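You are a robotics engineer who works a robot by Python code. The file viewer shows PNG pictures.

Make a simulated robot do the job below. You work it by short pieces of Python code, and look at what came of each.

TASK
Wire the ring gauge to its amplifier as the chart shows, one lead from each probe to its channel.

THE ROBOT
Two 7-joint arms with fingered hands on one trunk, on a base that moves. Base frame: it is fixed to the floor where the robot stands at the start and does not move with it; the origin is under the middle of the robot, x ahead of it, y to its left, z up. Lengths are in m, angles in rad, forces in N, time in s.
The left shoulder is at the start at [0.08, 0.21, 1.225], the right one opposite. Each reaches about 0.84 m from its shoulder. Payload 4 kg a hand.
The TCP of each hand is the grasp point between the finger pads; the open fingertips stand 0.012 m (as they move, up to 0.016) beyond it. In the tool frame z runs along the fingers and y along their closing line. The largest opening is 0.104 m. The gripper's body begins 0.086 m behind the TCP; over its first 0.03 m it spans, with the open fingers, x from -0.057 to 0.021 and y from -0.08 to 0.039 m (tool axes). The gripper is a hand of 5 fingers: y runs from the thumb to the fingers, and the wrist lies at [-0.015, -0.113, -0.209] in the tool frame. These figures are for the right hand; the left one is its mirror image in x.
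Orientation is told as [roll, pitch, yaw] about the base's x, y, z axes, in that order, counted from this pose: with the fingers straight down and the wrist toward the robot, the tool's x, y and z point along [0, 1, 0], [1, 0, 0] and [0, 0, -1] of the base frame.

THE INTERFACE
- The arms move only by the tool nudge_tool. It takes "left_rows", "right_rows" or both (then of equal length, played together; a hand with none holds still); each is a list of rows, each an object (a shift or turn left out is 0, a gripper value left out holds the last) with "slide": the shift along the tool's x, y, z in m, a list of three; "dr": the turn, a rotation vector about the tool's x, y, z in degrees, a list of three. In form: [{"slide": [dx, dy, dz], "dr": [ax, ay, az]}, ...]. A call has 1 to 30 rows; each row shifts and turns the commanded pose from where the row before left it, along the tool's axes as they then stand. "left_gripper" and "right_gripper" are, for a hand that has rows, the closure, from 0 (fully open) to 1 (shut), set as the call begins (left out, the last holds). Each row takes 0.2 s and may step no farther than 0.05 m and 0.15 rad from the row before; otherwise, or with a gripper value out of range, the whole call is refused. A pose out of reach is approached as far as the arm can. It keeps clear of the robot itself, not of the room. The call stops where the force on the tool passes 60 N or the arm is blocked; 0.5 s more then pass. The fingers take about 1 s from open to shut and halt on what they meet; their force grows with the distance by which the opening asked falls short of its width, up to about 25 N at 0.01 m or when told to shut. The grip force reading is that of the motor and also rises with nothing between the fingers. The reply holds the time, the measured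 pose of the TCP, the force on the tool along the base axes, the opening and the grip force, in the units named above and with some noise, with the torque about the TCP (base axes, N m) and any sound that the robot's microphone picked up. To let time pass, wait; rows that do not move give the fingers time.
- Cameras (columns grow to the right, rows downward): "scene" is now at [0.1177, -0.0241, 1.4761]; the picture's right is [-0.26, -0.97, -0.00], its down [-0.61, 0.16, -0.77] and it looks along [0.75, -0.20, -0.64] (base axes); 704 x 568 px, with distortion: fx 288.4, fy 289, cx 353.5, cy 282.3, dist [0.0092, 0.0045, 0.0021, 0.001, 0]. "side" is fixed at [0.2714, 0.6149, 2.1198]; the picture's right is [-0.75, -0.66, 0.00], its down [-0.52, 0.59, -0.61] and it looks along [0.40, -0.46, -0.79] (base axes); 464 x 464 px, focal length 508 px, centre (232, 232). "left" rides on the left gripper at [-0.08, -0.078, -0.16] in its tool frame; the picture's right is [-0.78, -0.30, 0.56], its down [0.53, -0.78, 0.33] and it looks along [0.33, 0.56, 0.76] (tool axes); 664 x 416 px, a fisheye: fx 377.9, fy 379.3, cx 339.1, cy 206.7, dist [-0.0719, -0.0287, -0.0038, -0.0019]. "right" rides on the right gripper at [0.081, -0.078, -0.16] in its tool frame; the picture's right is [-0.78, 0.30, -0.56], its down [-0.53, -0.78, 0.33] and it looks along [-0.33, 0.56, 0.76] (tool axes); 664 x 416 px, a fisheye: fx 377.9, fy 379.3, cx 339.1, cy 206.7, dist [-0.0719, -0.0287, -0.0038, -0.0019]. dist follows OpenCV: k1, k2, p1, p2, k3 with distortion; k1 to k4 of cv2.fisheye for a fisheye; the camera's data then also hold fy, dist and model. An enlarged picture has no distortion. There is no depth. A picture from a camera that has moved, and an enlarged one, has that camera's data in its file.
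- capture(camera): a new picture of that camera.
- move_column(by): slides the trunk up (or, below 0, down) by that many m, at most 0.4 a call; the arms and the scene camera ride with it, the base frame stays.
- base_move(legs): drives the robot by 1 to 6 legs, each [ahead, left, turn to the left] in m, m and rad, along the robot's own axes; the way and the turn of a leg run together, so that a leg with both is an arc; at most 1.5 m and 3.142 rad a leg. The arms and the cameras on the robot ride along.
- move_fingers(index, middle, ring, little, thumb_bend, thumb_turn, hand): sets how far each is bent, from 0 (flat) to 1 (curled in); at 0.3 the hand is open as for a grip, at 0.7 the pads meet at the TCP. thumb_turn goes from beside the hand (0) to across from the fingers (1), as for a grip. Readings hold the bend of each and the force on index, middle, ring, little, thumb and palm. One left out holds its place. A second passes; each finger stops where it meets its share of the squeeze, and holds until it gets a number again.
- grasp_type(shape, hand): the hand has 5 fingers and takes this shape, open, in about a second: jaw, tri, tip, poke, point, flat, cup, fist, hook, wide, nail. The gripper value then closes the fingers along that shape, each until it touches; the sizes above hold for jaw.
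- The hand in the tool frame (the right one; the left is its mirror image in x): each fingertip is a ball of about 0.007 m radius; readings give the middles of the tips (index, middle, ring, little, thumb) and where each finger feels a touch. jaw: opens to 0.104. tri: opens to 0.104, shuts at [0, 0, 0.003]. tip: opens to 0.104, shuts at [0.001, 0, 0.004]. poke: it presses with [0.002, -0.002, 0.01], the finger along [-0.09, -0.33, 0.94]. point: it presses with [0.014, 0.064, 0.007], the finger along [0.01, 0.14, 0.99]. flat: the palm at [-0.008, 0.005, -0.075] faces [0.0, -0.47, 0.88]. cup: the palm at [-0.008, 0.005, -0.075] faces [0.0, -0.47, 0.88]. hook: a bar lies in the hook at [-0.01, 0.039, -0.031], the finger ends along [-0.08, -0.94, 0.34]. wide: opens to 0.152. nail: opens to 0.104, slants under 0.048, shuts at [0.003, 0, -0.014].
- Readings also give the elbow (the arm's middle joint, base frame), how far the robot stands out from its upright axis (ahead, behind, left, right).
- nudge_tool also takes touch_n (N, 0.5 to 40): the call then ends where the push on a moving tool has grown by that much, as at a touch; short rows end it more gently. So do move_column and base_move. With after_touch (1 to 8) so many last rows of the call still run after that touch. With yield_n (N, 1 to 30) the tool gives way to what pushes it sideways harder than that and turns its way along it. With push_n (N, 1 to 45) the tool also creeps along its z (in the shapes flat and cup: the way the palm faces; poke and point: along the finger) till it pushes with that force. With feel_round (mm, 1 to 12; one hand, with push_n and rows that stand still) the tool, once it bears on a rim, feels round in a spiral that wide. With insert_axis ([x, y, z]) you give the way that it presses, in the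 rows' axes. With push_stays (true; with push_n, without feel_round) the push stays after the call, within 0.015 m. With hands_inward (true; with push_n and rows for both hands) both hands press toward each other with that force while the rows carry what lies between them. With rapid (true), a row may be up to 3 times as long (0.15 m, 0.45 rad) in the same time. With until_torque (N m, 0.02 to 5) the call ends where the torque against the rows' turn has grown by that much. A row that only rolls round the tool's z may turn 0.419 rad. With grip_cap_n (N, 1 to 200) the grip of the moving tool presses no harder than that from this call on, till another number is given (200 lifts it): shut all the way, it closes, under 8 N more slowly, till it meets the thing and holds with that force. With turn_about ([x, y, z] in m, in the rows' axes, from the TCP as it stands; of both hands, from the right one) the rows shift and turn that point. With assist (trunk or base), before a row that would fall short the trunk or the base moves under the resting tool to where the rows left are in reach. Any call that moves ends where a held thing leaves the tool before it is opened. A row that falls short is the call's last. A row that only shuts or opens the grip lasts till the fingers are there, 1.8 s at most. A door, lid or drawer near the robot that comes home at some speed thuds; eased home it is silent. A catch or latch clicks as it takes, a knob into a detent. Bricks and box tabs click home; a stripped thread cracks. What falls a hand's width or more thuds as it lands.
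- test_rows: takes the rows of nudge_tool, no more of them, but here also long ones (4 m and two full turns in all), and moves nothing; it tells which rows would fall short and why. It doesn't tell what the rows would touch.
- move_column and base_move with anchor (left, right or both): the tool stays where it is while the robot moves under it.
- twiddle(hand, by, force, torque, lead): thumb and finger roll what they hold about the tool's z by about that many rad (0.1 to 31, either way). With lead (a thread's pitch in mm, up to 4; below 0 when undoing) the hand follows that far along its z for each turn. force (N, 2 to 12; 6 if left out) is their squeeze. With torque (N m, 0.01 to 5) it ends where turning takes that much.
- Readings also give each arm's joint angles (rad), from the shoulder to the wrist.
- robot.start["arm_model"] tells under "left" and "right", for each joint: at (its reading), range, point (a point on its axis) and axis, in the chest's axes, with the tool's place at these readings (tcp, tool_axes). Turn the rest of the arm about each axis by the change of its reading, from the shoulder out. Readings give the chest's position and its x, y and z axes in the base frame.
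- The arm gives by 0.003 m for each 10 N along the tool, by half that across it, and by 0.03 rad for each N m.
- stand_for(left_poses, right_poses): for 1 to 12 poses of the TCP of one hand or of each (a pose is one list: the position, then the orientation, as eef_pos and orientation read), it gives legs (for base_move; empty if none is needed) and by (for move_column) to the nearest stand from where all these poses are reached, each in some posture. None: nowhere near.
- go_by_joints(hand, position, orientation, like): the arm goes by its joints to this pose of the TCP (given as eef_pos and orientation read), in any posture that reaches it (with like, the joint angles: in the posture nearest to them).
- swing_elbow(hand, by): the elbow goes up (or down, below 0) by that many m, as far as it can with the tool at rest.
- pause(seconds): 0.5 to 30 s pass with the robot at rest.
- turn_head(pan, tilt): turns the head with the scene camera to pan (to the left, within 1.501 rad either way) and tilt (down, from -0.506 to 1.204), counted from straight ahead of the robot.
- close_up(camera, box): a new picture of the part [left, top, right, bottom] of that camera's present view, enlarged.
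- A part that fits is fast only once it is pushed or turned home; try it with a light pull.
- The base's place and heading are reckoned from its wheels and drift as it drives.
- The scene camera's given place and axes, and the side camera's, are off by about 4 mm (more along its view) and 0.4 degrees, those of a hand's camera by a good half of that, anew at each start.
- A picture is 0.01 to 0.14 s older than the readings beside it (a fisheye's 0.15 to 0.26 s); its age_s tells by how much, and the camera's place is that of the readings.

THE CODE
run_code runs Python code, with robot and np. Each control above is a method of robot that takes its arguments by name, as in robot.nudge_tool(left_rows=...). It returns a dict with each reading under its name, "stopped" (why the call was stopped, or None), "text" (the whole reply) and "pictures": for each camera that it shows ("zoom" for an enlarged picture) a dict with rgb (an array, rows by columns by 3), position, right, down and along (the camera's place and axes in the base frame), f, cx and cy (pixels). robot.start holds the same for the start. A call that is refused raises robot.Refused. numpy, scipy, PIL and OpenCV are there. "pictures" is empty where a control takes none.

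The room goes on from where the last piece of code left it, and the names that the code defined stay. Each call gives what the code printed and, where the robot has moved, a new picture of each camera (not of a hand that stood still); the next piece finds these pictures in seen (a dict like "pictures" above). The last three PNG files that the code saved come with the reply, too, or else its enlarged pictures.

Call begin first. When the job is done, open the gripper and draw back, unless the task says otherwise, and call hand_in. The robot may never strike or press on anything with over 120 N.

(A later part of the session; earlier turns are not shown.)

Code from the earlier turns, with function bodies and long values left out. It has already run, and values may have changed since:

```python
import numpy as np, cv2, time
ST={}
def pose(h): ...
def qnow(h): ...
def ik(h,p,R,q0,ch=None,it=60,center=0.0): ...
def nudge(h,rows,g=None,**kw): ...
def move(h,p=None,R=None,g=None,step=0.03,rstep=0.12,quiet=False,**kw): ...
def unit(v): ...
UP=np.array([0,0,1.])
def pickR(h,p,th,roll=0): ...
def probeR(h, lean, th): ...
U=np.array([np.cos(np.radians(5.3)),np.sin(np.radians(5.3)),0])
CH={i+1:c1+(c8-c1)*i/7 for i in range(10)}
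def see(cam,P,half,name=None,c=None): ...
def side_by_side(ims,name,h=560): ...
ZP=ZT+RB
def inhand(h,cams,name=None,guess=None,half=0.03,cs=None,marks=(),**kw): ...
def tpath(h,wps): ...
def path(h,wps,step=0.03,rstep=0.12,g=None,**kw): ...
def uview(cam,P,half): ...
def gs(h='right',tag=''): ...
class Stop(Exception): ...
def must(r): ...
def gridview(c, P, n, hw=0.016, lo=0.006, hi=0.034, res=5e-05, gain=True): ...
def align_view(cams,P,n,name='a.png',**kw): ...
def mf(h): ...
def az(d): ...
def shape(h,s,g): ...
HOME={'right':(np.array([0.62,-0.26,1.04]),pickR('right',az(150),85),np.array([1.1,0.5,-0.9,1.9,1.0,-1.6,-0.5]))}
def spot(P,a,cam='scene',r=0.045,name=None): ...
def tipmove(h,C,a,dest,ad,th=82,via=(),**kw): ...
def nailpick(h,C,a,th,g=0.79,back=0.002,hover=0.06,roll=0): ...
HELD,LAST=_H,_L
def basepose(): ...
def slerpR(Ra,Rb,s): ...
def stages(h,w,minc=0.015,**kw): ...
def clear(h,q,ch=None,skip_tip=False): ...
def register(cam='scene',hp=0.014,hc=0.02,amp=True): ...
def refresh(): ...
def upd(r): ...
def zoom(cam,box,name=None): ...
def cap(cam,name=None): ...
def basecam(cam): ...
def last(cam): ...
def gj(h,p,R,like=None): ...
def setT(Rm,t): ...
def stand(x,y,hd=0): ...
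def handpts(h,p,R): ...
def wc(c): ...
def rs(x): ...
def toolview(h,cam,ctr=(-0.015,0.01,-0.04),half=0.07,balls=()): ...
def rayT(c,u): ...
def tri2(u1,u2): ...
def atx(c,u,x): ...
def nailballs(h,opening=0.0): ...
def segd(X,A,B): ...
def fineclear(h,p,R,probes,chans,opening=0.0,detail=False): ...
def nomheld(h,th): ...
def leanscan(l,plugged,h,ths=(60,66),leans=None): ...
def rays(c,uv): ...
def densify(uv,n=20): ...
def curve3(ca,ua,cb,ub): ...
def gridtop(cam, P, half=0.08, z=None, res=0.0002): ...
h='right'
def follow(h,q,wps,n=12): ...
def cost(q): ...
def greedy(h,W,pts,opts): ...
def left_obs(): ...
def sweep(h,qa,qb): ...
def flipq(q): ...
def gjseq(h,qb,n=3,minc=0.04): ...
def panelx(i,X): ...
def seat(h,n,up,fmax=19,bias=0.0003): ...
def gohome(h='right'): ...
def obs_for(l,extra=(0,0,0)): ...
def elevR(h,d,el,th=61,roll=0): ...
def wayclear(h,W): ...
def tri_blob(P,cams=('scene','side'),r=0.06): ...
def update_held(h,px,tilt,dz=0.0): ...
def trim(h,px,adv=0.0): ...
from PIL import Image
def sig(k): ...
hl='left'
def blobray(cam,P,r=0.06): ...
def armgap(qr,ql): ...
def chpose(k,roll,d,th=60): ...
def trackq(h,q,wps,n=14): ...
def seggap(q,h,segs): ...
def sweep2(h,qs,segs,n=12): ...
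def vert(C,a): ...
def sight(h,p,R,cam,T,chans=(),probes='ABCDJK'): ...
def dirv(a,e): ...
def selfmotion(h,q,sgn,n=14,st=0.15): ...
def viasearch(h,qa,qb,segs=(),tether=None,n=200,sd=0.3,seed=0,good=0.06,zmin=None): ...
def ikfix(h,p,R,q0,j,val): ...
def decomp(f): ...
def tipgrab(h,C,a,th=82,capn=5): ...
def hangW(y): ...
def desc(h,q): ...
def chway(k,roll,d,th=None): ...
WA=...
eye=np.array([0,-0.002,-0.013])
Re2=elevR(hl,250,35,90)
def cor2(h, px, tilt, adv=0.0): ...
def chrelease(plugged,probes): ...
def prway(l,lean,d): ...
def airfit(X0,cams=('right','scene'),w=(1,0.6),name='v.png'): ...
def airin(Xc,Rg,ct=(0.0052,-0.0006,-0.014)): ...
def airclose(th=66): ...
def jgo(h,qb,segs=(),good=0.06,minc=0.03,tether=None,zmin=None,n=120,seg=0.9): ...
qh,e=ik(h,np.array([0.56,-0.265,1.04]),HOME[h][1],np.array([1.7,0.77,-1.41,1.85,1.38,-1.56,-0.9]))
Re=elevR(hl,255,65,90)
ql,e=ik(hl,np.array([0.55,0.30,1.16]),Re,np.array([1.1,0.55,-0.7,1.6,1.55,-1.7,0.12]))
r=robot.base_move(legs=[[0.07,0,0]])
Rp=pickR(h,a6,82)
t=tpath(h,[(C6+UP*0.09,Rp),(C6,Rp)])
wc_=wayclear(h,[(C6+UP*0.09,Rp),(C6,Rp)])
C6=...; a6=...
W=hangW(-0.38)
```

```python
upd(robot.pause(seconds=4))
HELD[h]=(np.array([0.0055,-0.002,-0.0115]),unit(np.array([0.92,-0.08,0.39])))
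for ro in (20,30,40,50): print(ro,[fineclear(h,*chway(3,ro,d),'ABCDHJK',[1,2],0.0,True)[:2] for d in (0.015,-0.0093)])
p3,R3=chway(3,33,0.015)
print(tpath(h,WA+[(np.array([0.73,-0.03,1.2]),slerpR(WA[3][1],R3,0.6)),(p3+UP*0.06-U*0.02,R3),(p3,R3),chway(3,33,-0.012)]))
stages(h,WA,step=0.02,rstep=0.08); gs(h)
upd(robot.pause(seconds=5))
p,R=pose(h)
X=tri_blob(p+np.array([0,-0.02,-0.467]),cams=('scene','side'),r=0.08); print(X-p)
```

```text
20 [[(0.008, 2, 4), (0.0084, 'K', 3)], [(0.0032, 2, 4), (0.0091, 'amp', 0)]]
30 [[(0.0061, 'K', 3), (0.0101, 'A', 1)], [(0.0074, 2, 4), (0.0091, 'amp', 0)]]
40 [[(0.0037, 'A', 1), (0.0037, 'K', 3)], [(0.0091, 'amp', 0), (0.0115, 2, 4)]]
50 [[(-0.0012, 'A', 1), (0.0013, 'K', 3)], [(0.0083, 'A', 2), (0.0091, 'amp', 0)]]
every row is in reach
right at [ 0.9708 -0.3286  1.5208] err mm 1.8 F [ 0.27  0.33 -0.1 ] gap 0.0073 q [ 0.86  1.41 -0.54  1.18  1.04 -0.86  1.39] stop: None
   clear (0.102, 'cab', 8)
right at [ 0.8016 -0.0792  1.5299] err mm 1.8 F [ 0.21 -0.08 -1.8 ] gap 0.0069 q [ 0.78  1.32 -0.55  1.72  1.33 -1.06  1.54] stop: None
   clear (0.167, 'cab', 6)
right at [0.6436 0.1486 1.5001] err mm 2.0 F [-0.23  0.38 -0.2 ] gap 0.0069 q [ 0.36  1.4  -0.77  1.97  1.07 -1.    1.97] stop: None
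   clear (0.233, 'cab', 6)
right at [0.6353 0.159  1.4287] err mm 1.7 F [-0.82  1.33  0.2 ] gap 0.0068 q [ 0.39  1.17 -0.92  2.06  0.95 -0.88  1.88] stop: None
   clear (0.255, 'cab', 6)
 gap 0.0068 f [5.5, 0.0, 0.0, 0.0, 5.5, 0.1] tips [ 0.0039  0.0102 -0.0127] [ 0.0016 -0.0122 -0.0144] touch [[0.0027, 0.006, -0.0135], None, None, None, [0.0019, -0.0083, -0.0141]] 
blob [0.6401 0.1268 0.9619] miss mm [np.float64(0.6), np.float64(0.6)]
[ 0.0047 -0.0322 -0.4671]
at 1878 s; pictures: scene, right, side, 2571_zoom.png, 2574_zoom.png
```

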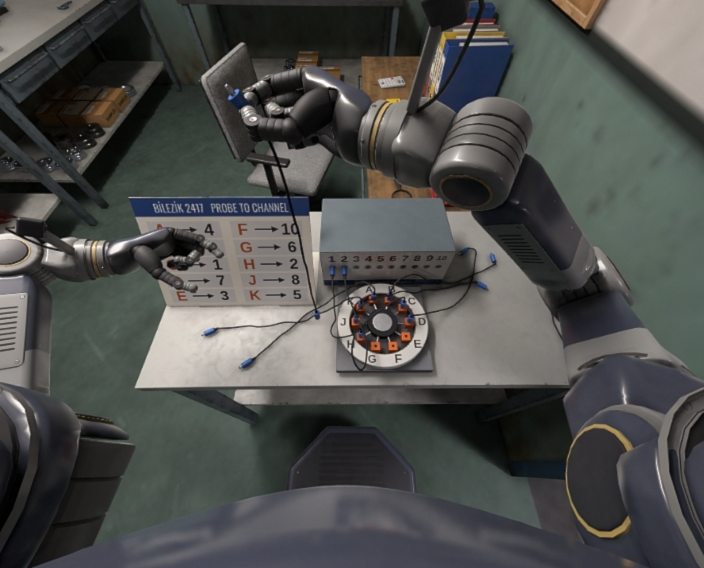

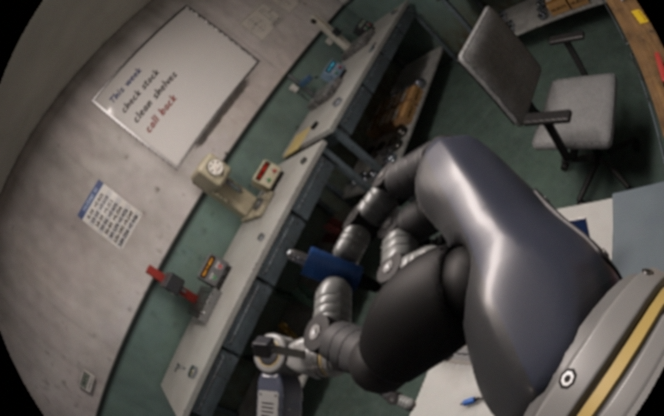

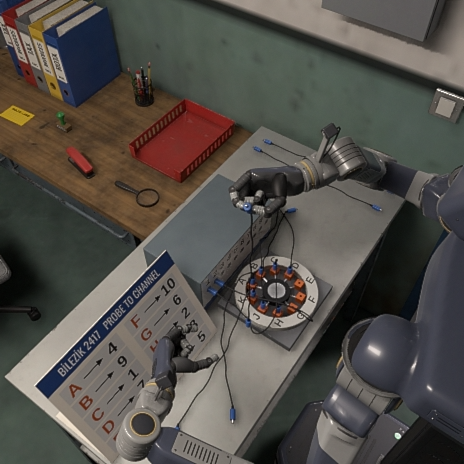

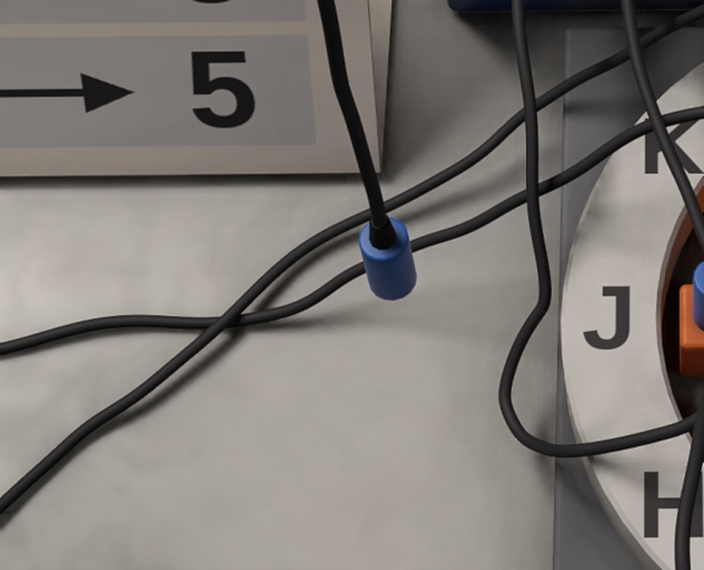

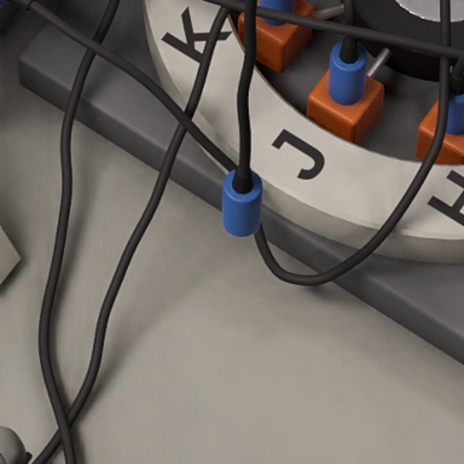

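```python
Pe=np.array([0.637,0.144,1.11]); pe=Pe-Re@np.array([0,-0.002,-0.026])
must(path(hl,[(pe-Re[:,2]*0.11,Re)],step=0.025))
must(path(hl,[(pe,Re)],step=0.012))
upd(robot.pause(seconds=2))
nudge(hl,[{}]*7,g=1.0,grip_cap_n=6); gs(hl)
basecam('left'); basecam('scene'); basecam('side')
side_by_side([uview(c,pose(hl)[0],0.05) for c in ('left','scene','side')],'v.png')
```

```text
left at [0.6595 0.2161 1.1464] err mm 1.5 F [0.38 0.23 0.4 ] gap 0.0647 q [ 1.35  0.72 -1.21  1.61  1.84 -1.37  0.1 ] stop: None
left at [0.6315 0.1208 1.0975] err mm 2.0 F [ 0.62 -0.25  0.4 ] gap 0.0647 q [ 1.5   0.45 -1.49  1.8   1.57 -1.25  0.12] stop: None
 gap 0.0 f [0.1, 0.0, 0.0, 0.0, 0.0, 0.1] tips [-0.002   0.0026  0.0032] [ 0.0008 -0.0062  0.0042] touch None
at 1888 s; pictures: scene, left, side, v.png
```

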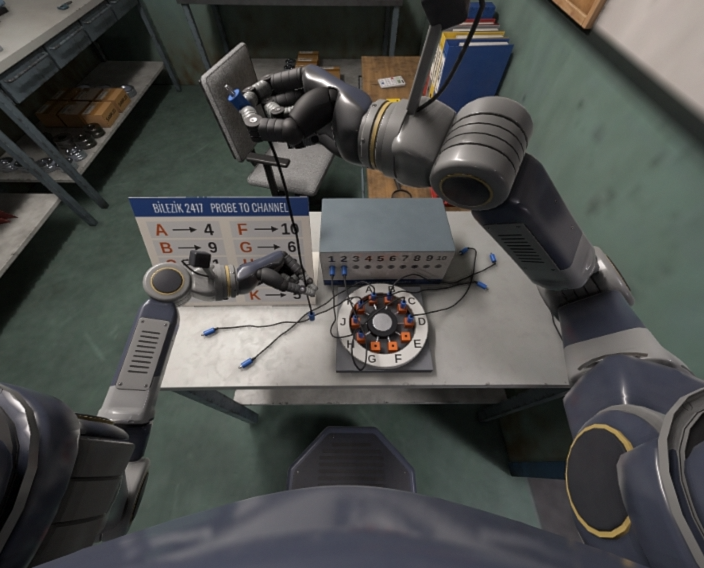

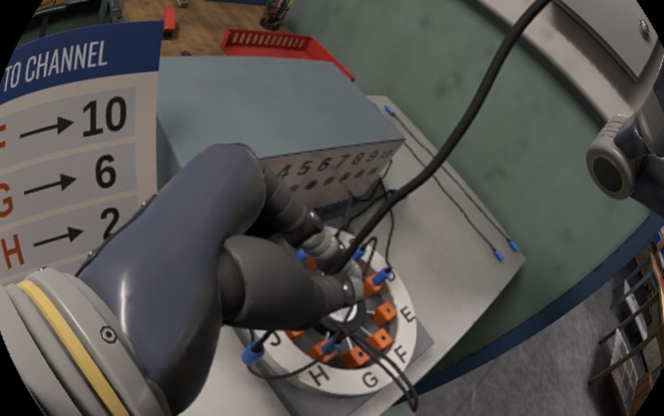

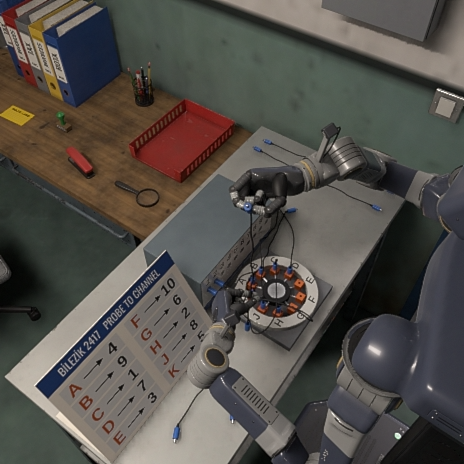

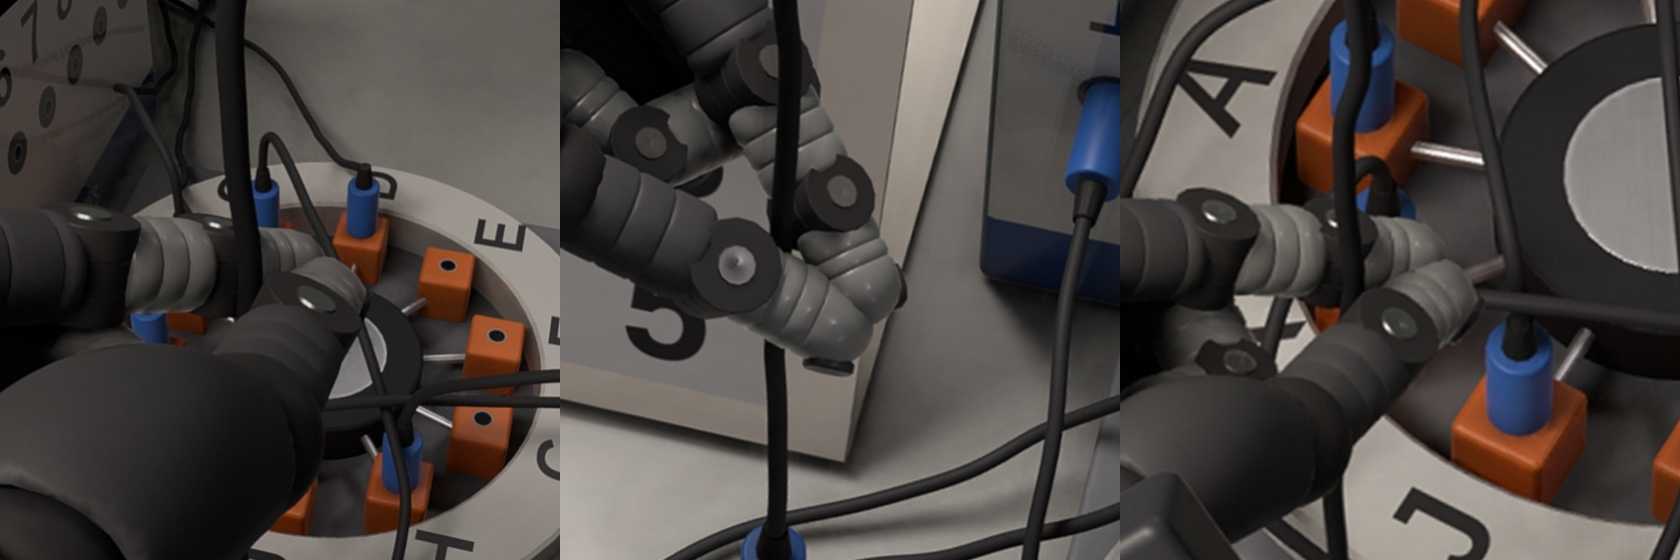

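```python
p,R=pose(hl); E0=p+R@eye
must(path(hl,[(E0+np.array([-0.012,0.005,0.0])-Re2@eye,Re2)],step=0.01,rstep=0.06,touch_n=3))
Ra=pose(h)[1]; p3,R3=chway(3,33,0.02)
W=[(np.array([0.68,0.03,1.375]),slerpR(Ra,R3,0.2)),(np.array([0.725,-0.03,1.25]),slerpR(Ra,R3,0.55)),(np.array([0.735,-0.005,1.12]),slerpR(Ra,R3,0.9))]
print(tpath(h,W+[(p3+UP*0.04,R3),(p3,R3),chway(3,33,-0.012)]))
must(path(h,W,step=0.015,rstep=0.08,touch_n=3))
p,R=pose(hl); must(path(hl,[(p+np.array([-0.035,0.005,0.0]),R)],step=0.008,touch_n=3))
must(path(h,[(p3+UP*0.04,R3)],step=0.01,rstep=0.06,touch_n=3)); gs(h)
basecam('side'); basecam('right'); basecam('left')
side_by_side([uview(c,CH[3]-U*0.05+UP*0.01,0.08) for c in ('side','left')],'v.png')
align_view(['right','side'],CH[3]+UP*0.04,-U)
```

```text
left at [0.6211 0.1313 1.0937] err mm 1.9 F [ 1.13 -0.3  -0.8 ] gap 0.0 q [ 1.32  0.69 -1.49  2.04  1.21 -1.24  0.3 ] stop: None
every row is in reach
right at [ 0.7372 -0.0048  1.1211] err mm 2.5 F [ 0.52 -0.16 -0.8 ] gap 0.0069 q [ 0.46  1.05 -1.25  1.86  0.72 -1.84  2.82] stop: None
left at [0.5856 0.1354 1.0944] err mm 1.3 F [-0.3  -0.03  0.6 ] gap 0.0 q [ 1.53  0.64 -1.61  2.15  1.2  -1.29  0.27] stop: None
right at [0.7604 0.0485 0.9726] err mm 3.2 F [-0.54 -0.65  0.  ] gap 0.0063 q [ 0.19  0.87 -1.3   1.38  0.53 -1.62  2.88] stop: None
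 gap 0.0063 f [6.8, 0.0, 0.0, 0.1, 6.6, 0.0] tips [ 0.0029  0.0087 -0.0127] [ 0.0015 -0.0149 -0.0148] touch [[0.0015, 0.0045, -0.0117], None, None, None, [0.0021, -0.0086, -0.014]] 
panel width 641 20 px/mm; e [array([-0.1009,  0.9847,  0.1423]), array([-0.0896,  0.8746, -0.4764])]
at 1919 s; pictures: scene, right, left, side, v.png, a.png
```

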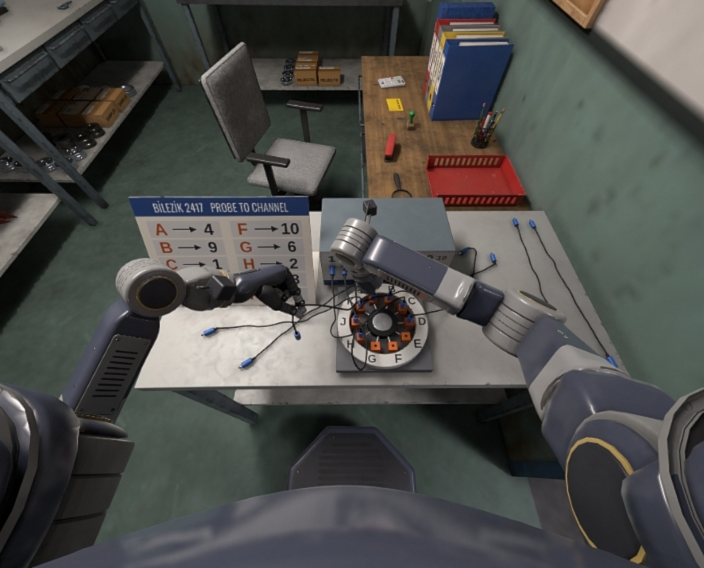

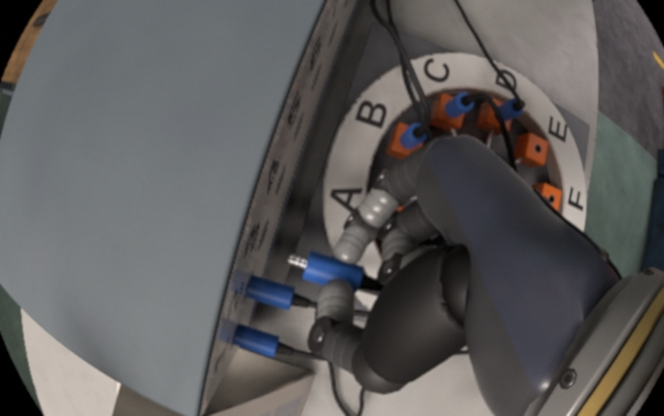

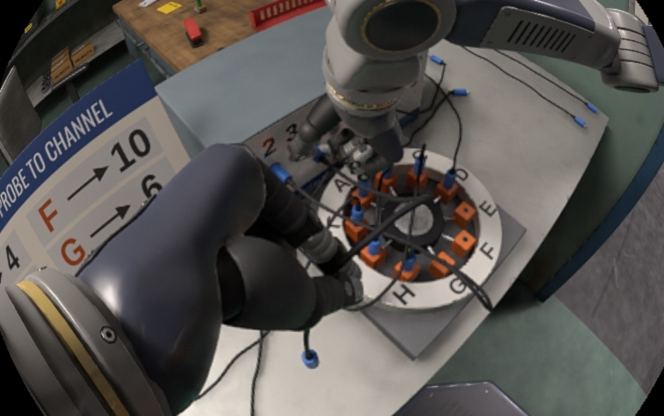

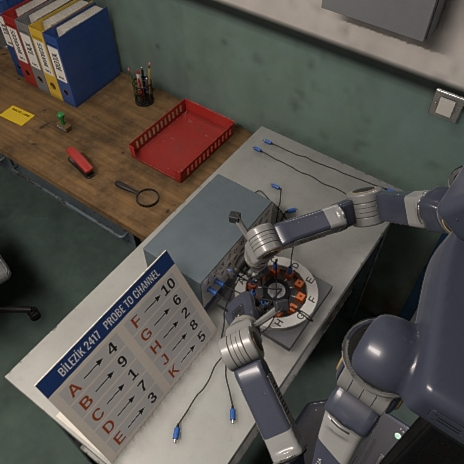

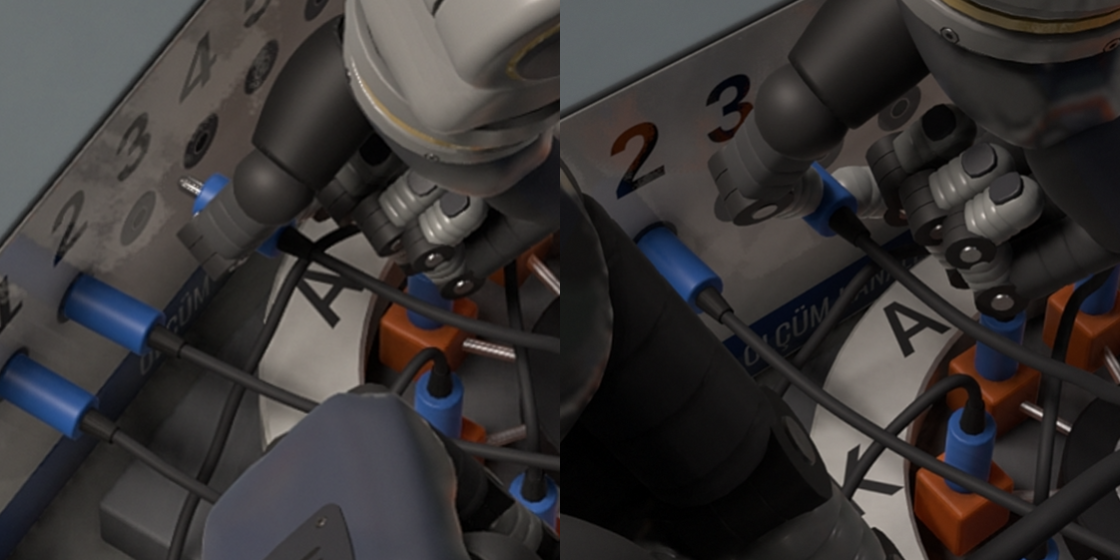

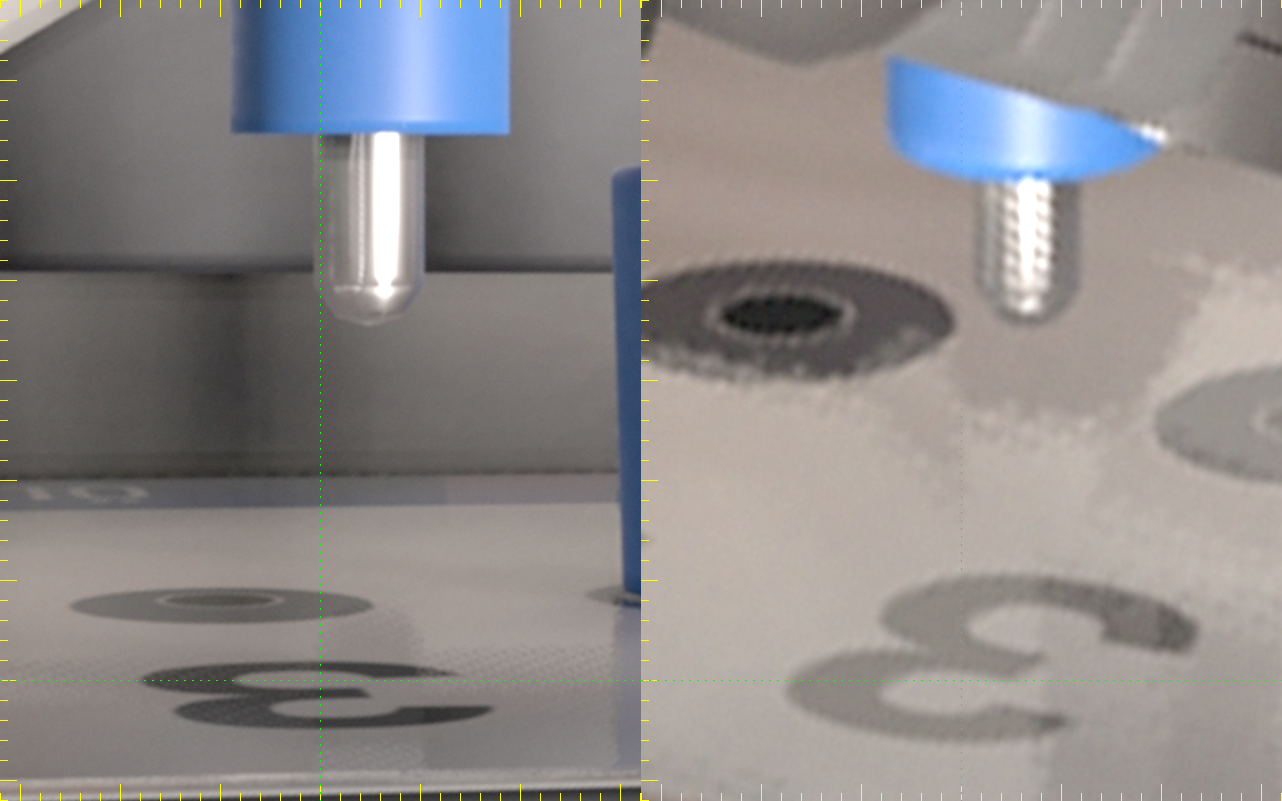

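```python
update_held(h,[52,61],(-0.6,0.4),dz=0.0178)
p3,R3=chway(3,30,0.007)
W=[(p3+UP*0.025,R3),(p3,R3)]
print(tpath(h,W+[chway(3,30,-0.013)]), [fineclear(h,*w,'ABCDHJK',[1,2],0.0,True)[:3] for w in W[1:]+[chway(3,30,-0.0093)]])
must(path(h,W,step=0.004,rstep=0.05,touch_n=4)); move(h,p3,R3); gs(h); print(mf(h))
basecam('side'); basecam('right'); basecam('left')
side_by_side([uview(c,CH[3]-U*0.05,0.06) for c in ('side','left')],'v.png')
align_view(['right','side','left'],CH[3],-U)
```

```text
held (array([ 0.0041, -0.0029, -0.0101]), array([ 0.911, -0.053,  0.409])) theta 65.8
every row is in reach [[(0.0093, 'K', 3), (0.0124, 2, 4), (0.0133, 'A', 1)], [(0.0077, 'amp', 0), (0.0093, 2, 4), (0.0181, 'A', 2)]]
right at [0.7706 0.047  0.934 ] err mm 1.7 F [0.46 0.44 3.1 ] gap 0.0063 q [ 0.13  0.78 -1.24  1.26  0.38 -1.54  2.83] stop: None
right at [0.7727 0.046  0.9324] err mm 1.2 deg 0.5 F [1.13 0.8  1.8 ] stop: None
 gap 0.0062 f [7.1, 0.0, 0.0, 0.0, 6.9, 0.0] tips [ 0.0029  0.0087 -0.0127] [ 0.0031 -0.0141 -0.0149] touch [[0.0028, 0.0051, -0.0121], None, None, None, [0.0025, -0.0085, -0.013]] 
[1.13 0.8  1.8 ]
panel width 641 20 px/mm; e [array([-0.1012,  0.9879,  0.1177]), array([-0.0903,  0.8813, -0.4639]), array([-0.0907,  0.8852, -0.4562])]
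at 1922 s; pictures: scene, right, side, v.png, a.png
```

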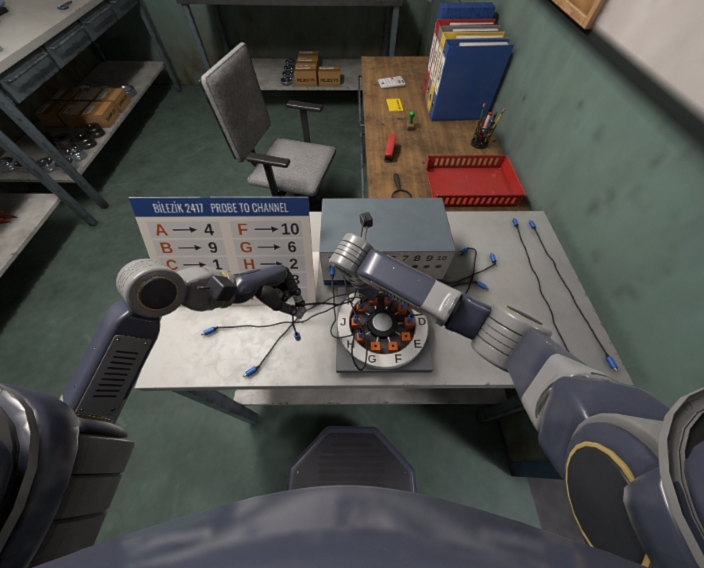

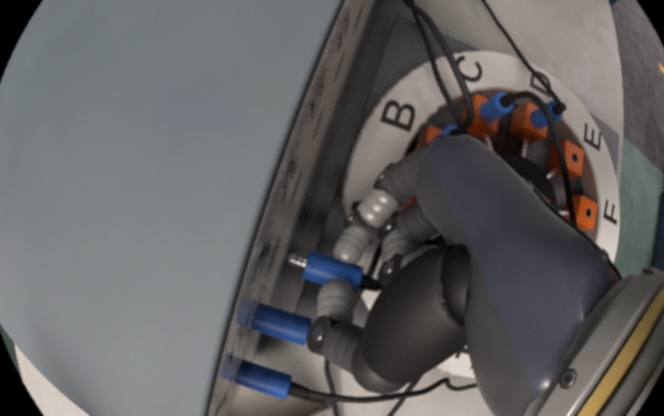

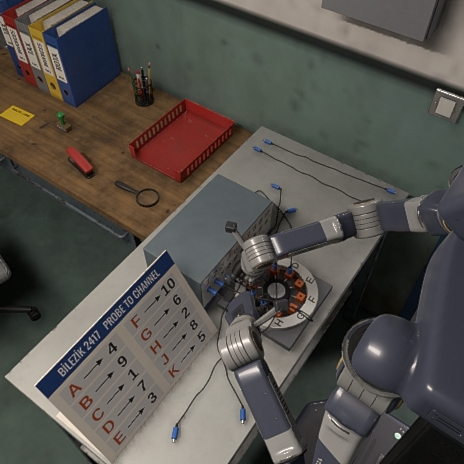

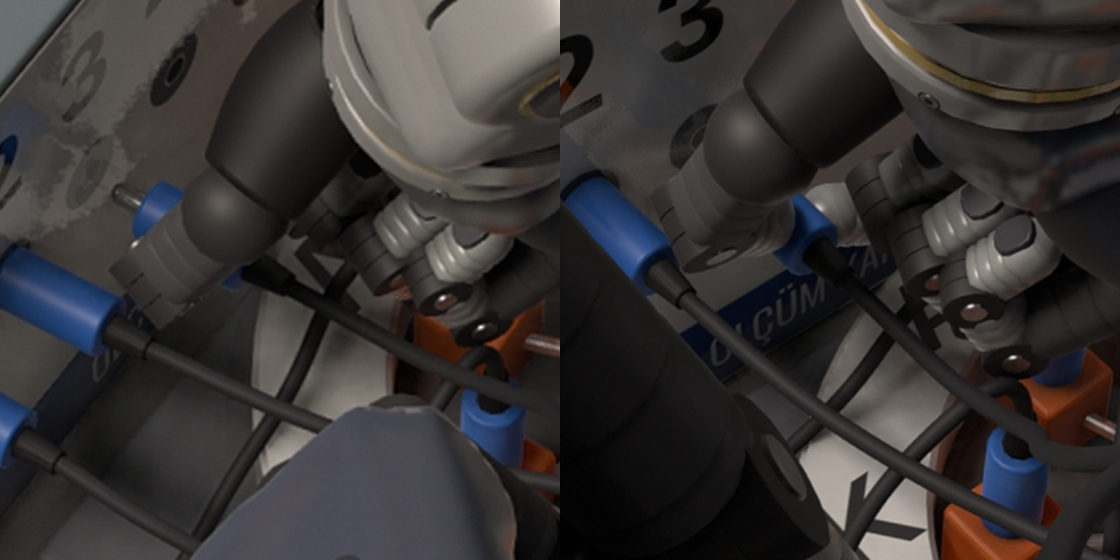

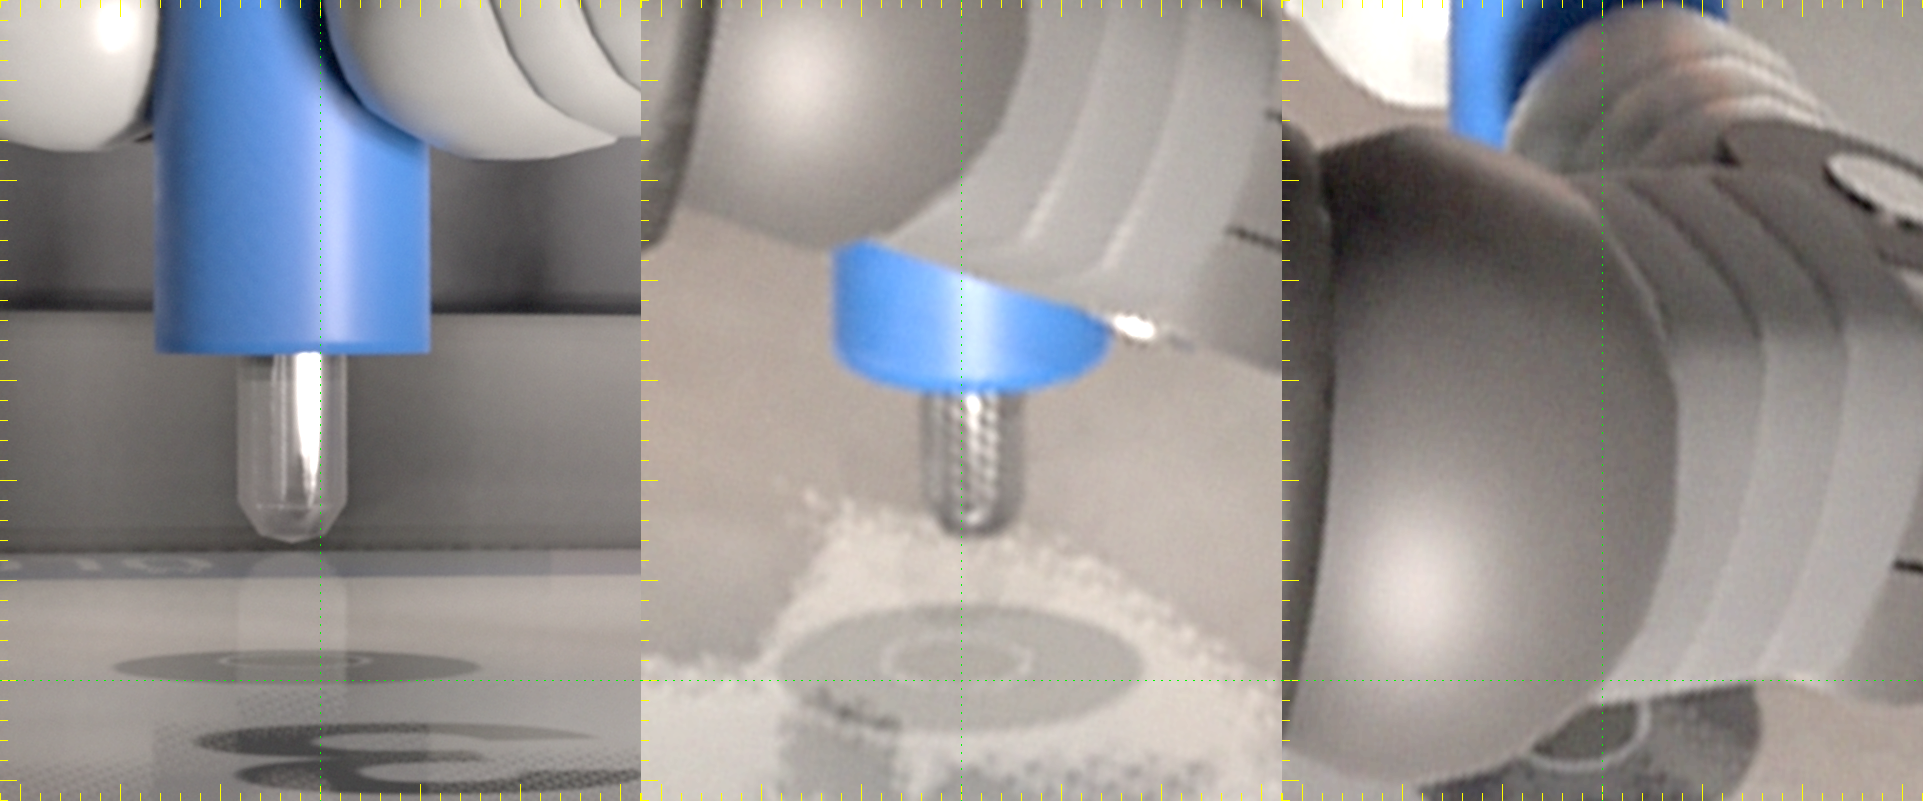

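```python
LAST['es']=LAST['es'][:2]
cor2(h,[-4,14],(0,0),adv=0.002)
basecam('side'); basecam('right')
align_view(['right','side'],CH[3],-U); print(mf(h))
```

```text
shift mm [1.99 0.22 1.54] turn [0. 0. 0.]
panel width 641 20 px/mm; e [array([-0.1012,  0.9878,  0.1183]), array([-0.0903,  0.8813, -0.4639])]
[ 0.29 -0.17  0.77]
at 1923 s; pictures: scene, side, a.png
```

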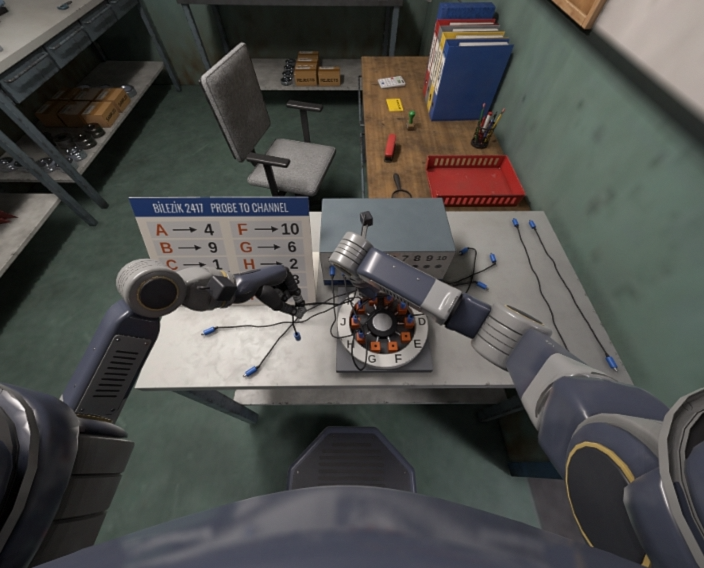

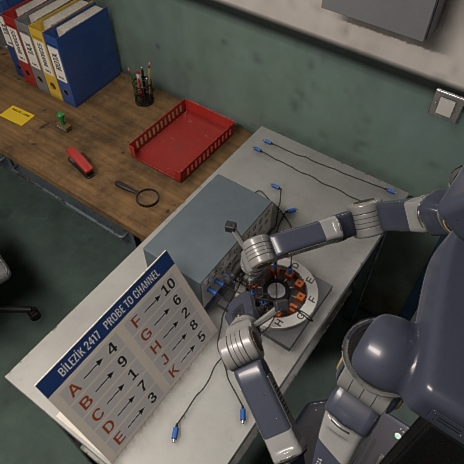

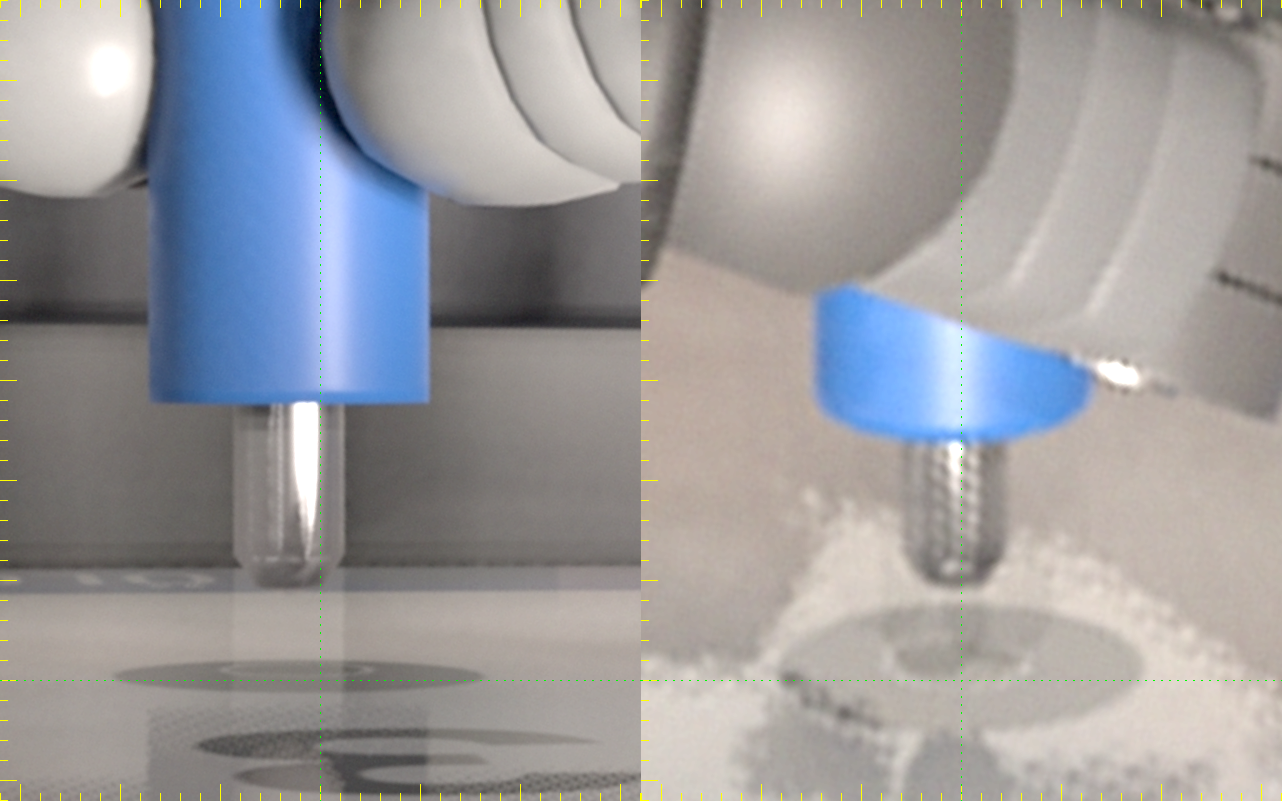

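```python
cor2(h,[-8,-5],(0,0))
ok=seat(h,-U,0.0042)
basecam('side'); basecam('right')
align_view(['right','side'],CH[3],-U); gs(h)
if ok:
    chrelease([1,2,3],'ABCDHJK')
    basecam('side'); basecam('scene'); basecam('left')
    side_by_side([uview(c,np.array([0.68,0.04,0.98]),0.15) for c in ('side','scene','left')],'v.png')
```

```text
shift mm [-0.04  0.38  0.19] turn [0. 0. 0.]
  depth 2.5 push 2.2 side 0.2 (thumb 0.1) grip [9.9, 10.0] 
  depth 4.3 push 1.9 side 0.4 (thumb -0.2) grip [13.7, 14.1] 
  depth 5.6 push 3.6 side 0.4 (thumb -0.3) grip [18.5, 18.3] 
  depth 5.2 push 6.2 side 0.6 (thumb 0.5) grip [19.3, 18.2] 
  depth 7.6 push 8.4 side 1.7 (thumb 1.0) grip [19.6, 18.4] 
  depth 8.1 push 10.8 side 1.3 (thumb 1.3) grip [20.0, 18.6] 
  depth 10.3 push 12.4 side 2.4 (thumb 1.8) grip [20.8, 19.1] 
   HEARD snap
  depth 13.0 push 11.6 side 2.0 (thumb 1.3) grip [20.7, 19.1] 
snap True
panel width 641 20 px/mm; e [array([-0.1012,  0.9882,  0.1149]), array([-0.0903,  0.8813, -0.4639])]
 gap 0.0049 f [20.2, 0.0, 0.0, 0.1, 19.9, 0.0] tips [ 0.0056  0.0092 -0.0124] [-0.0006 -0.0133 -0.0149] touch [[0.0039, 0.0046, -0.0101], None, None, None, [0.0021, -0.0079, -0.0107]] 
pull -1.5 N after 2.5 mm
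every row is in reach [(0.0128, 3, 4), (0.0244, 'amp', 0), (0.0535, 'amp', 0)]
right at [0.7534 0.0139 1.0384] err mm 1.4 F [-0.44  0.46 -0.1 ] gap 0.0205 q [ 0.25  0.85 -1.17  1.59  0.46 -1.85  2.78] stop: None
at 1950 s; pictures: scene, right, side, a.png, v.png
```

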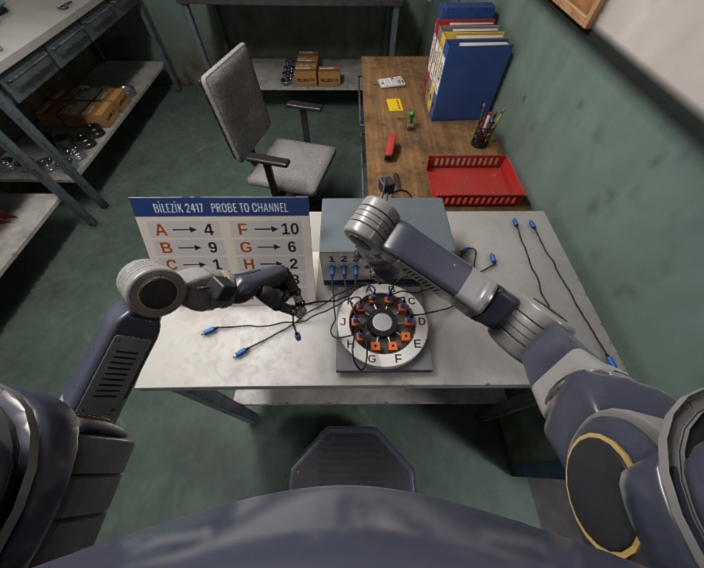

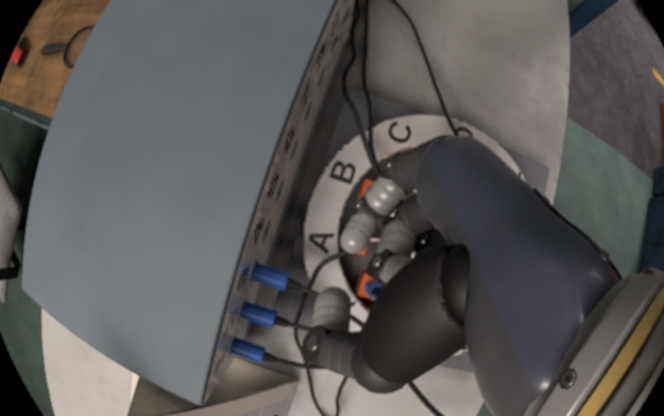

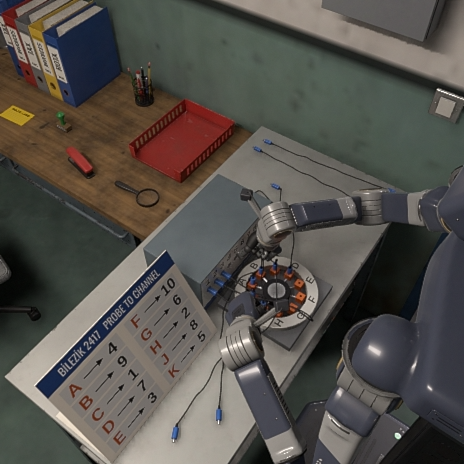

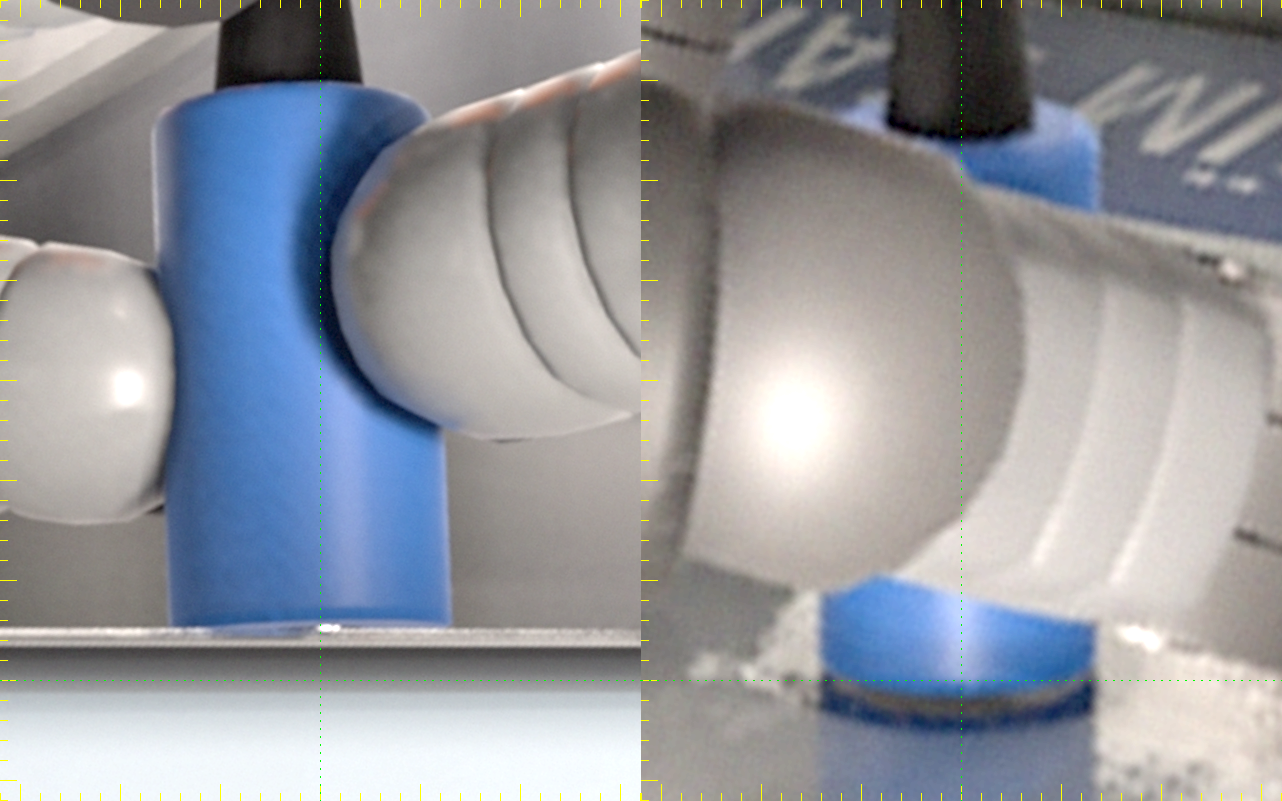

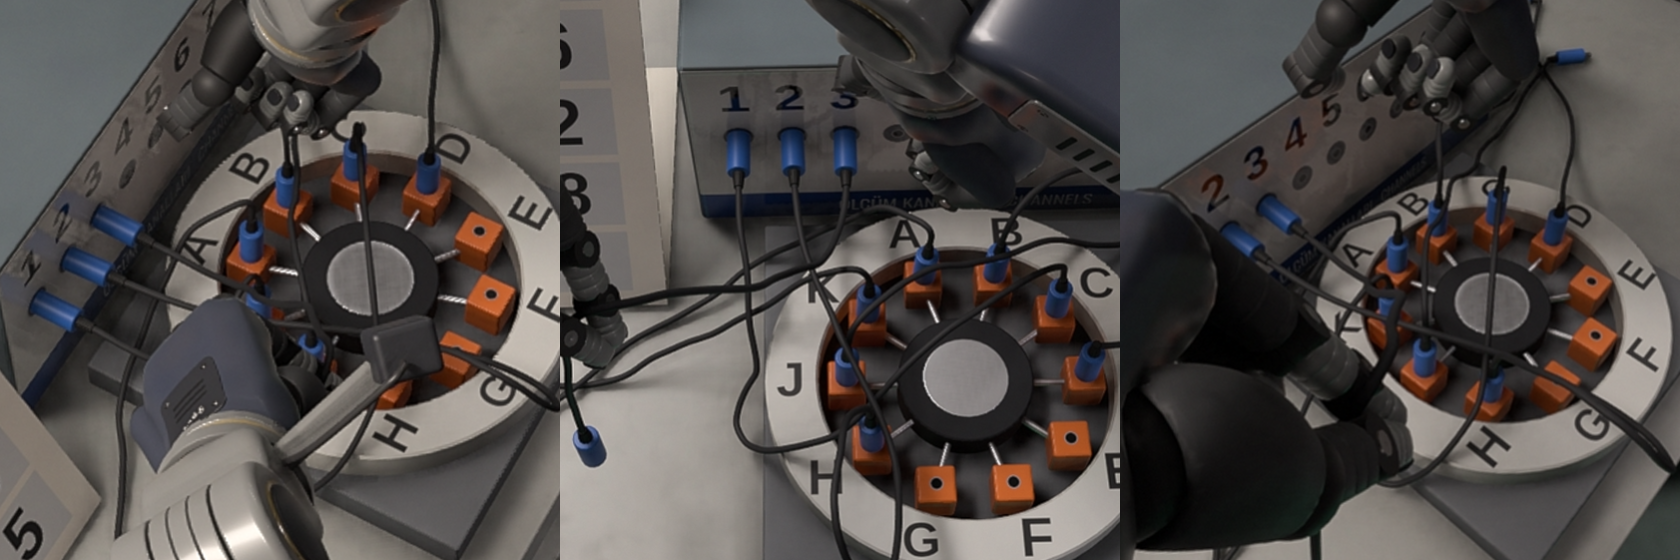

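```python
must(path(h,[(np.array([0.76,-0.16,1.12]),pickR(h,az(25),70,45))],step=0.025))
def depthview(cam,items,name='a.png'):
    basecam(cam); ims=[]
    for P_,n_ in items:
        c=see(cam,P_+n_*0.013,0.028); g=gridview(c,P_,n_,hw=0.01); ims.append(g[0] if isinstance(g,tuple) else g)
    Image.fromarray(np.hstack(ims)).save(name)
depthview('scene',[(CH[k],-U) for k in (1,2,3)],'a.png')
depthview('side',[(CH[k],-U) for k in (1,2,3)],'b.png')
depthview('right',[(CH[k],-U) for k in (1,2,3)],'c.png')
```

```text
right at [ 0.7591 -0.1618  1.1216] err mm 2.6 F [-0.16 -0.52 -0.5 ] gap 0.0205 q [ 0.9   0.95 -0.99  1.69  1.01 -1.82  1.89] stop: None
at 1956 s; pictures: scene, right, side, a.png, b.png, c.png
```

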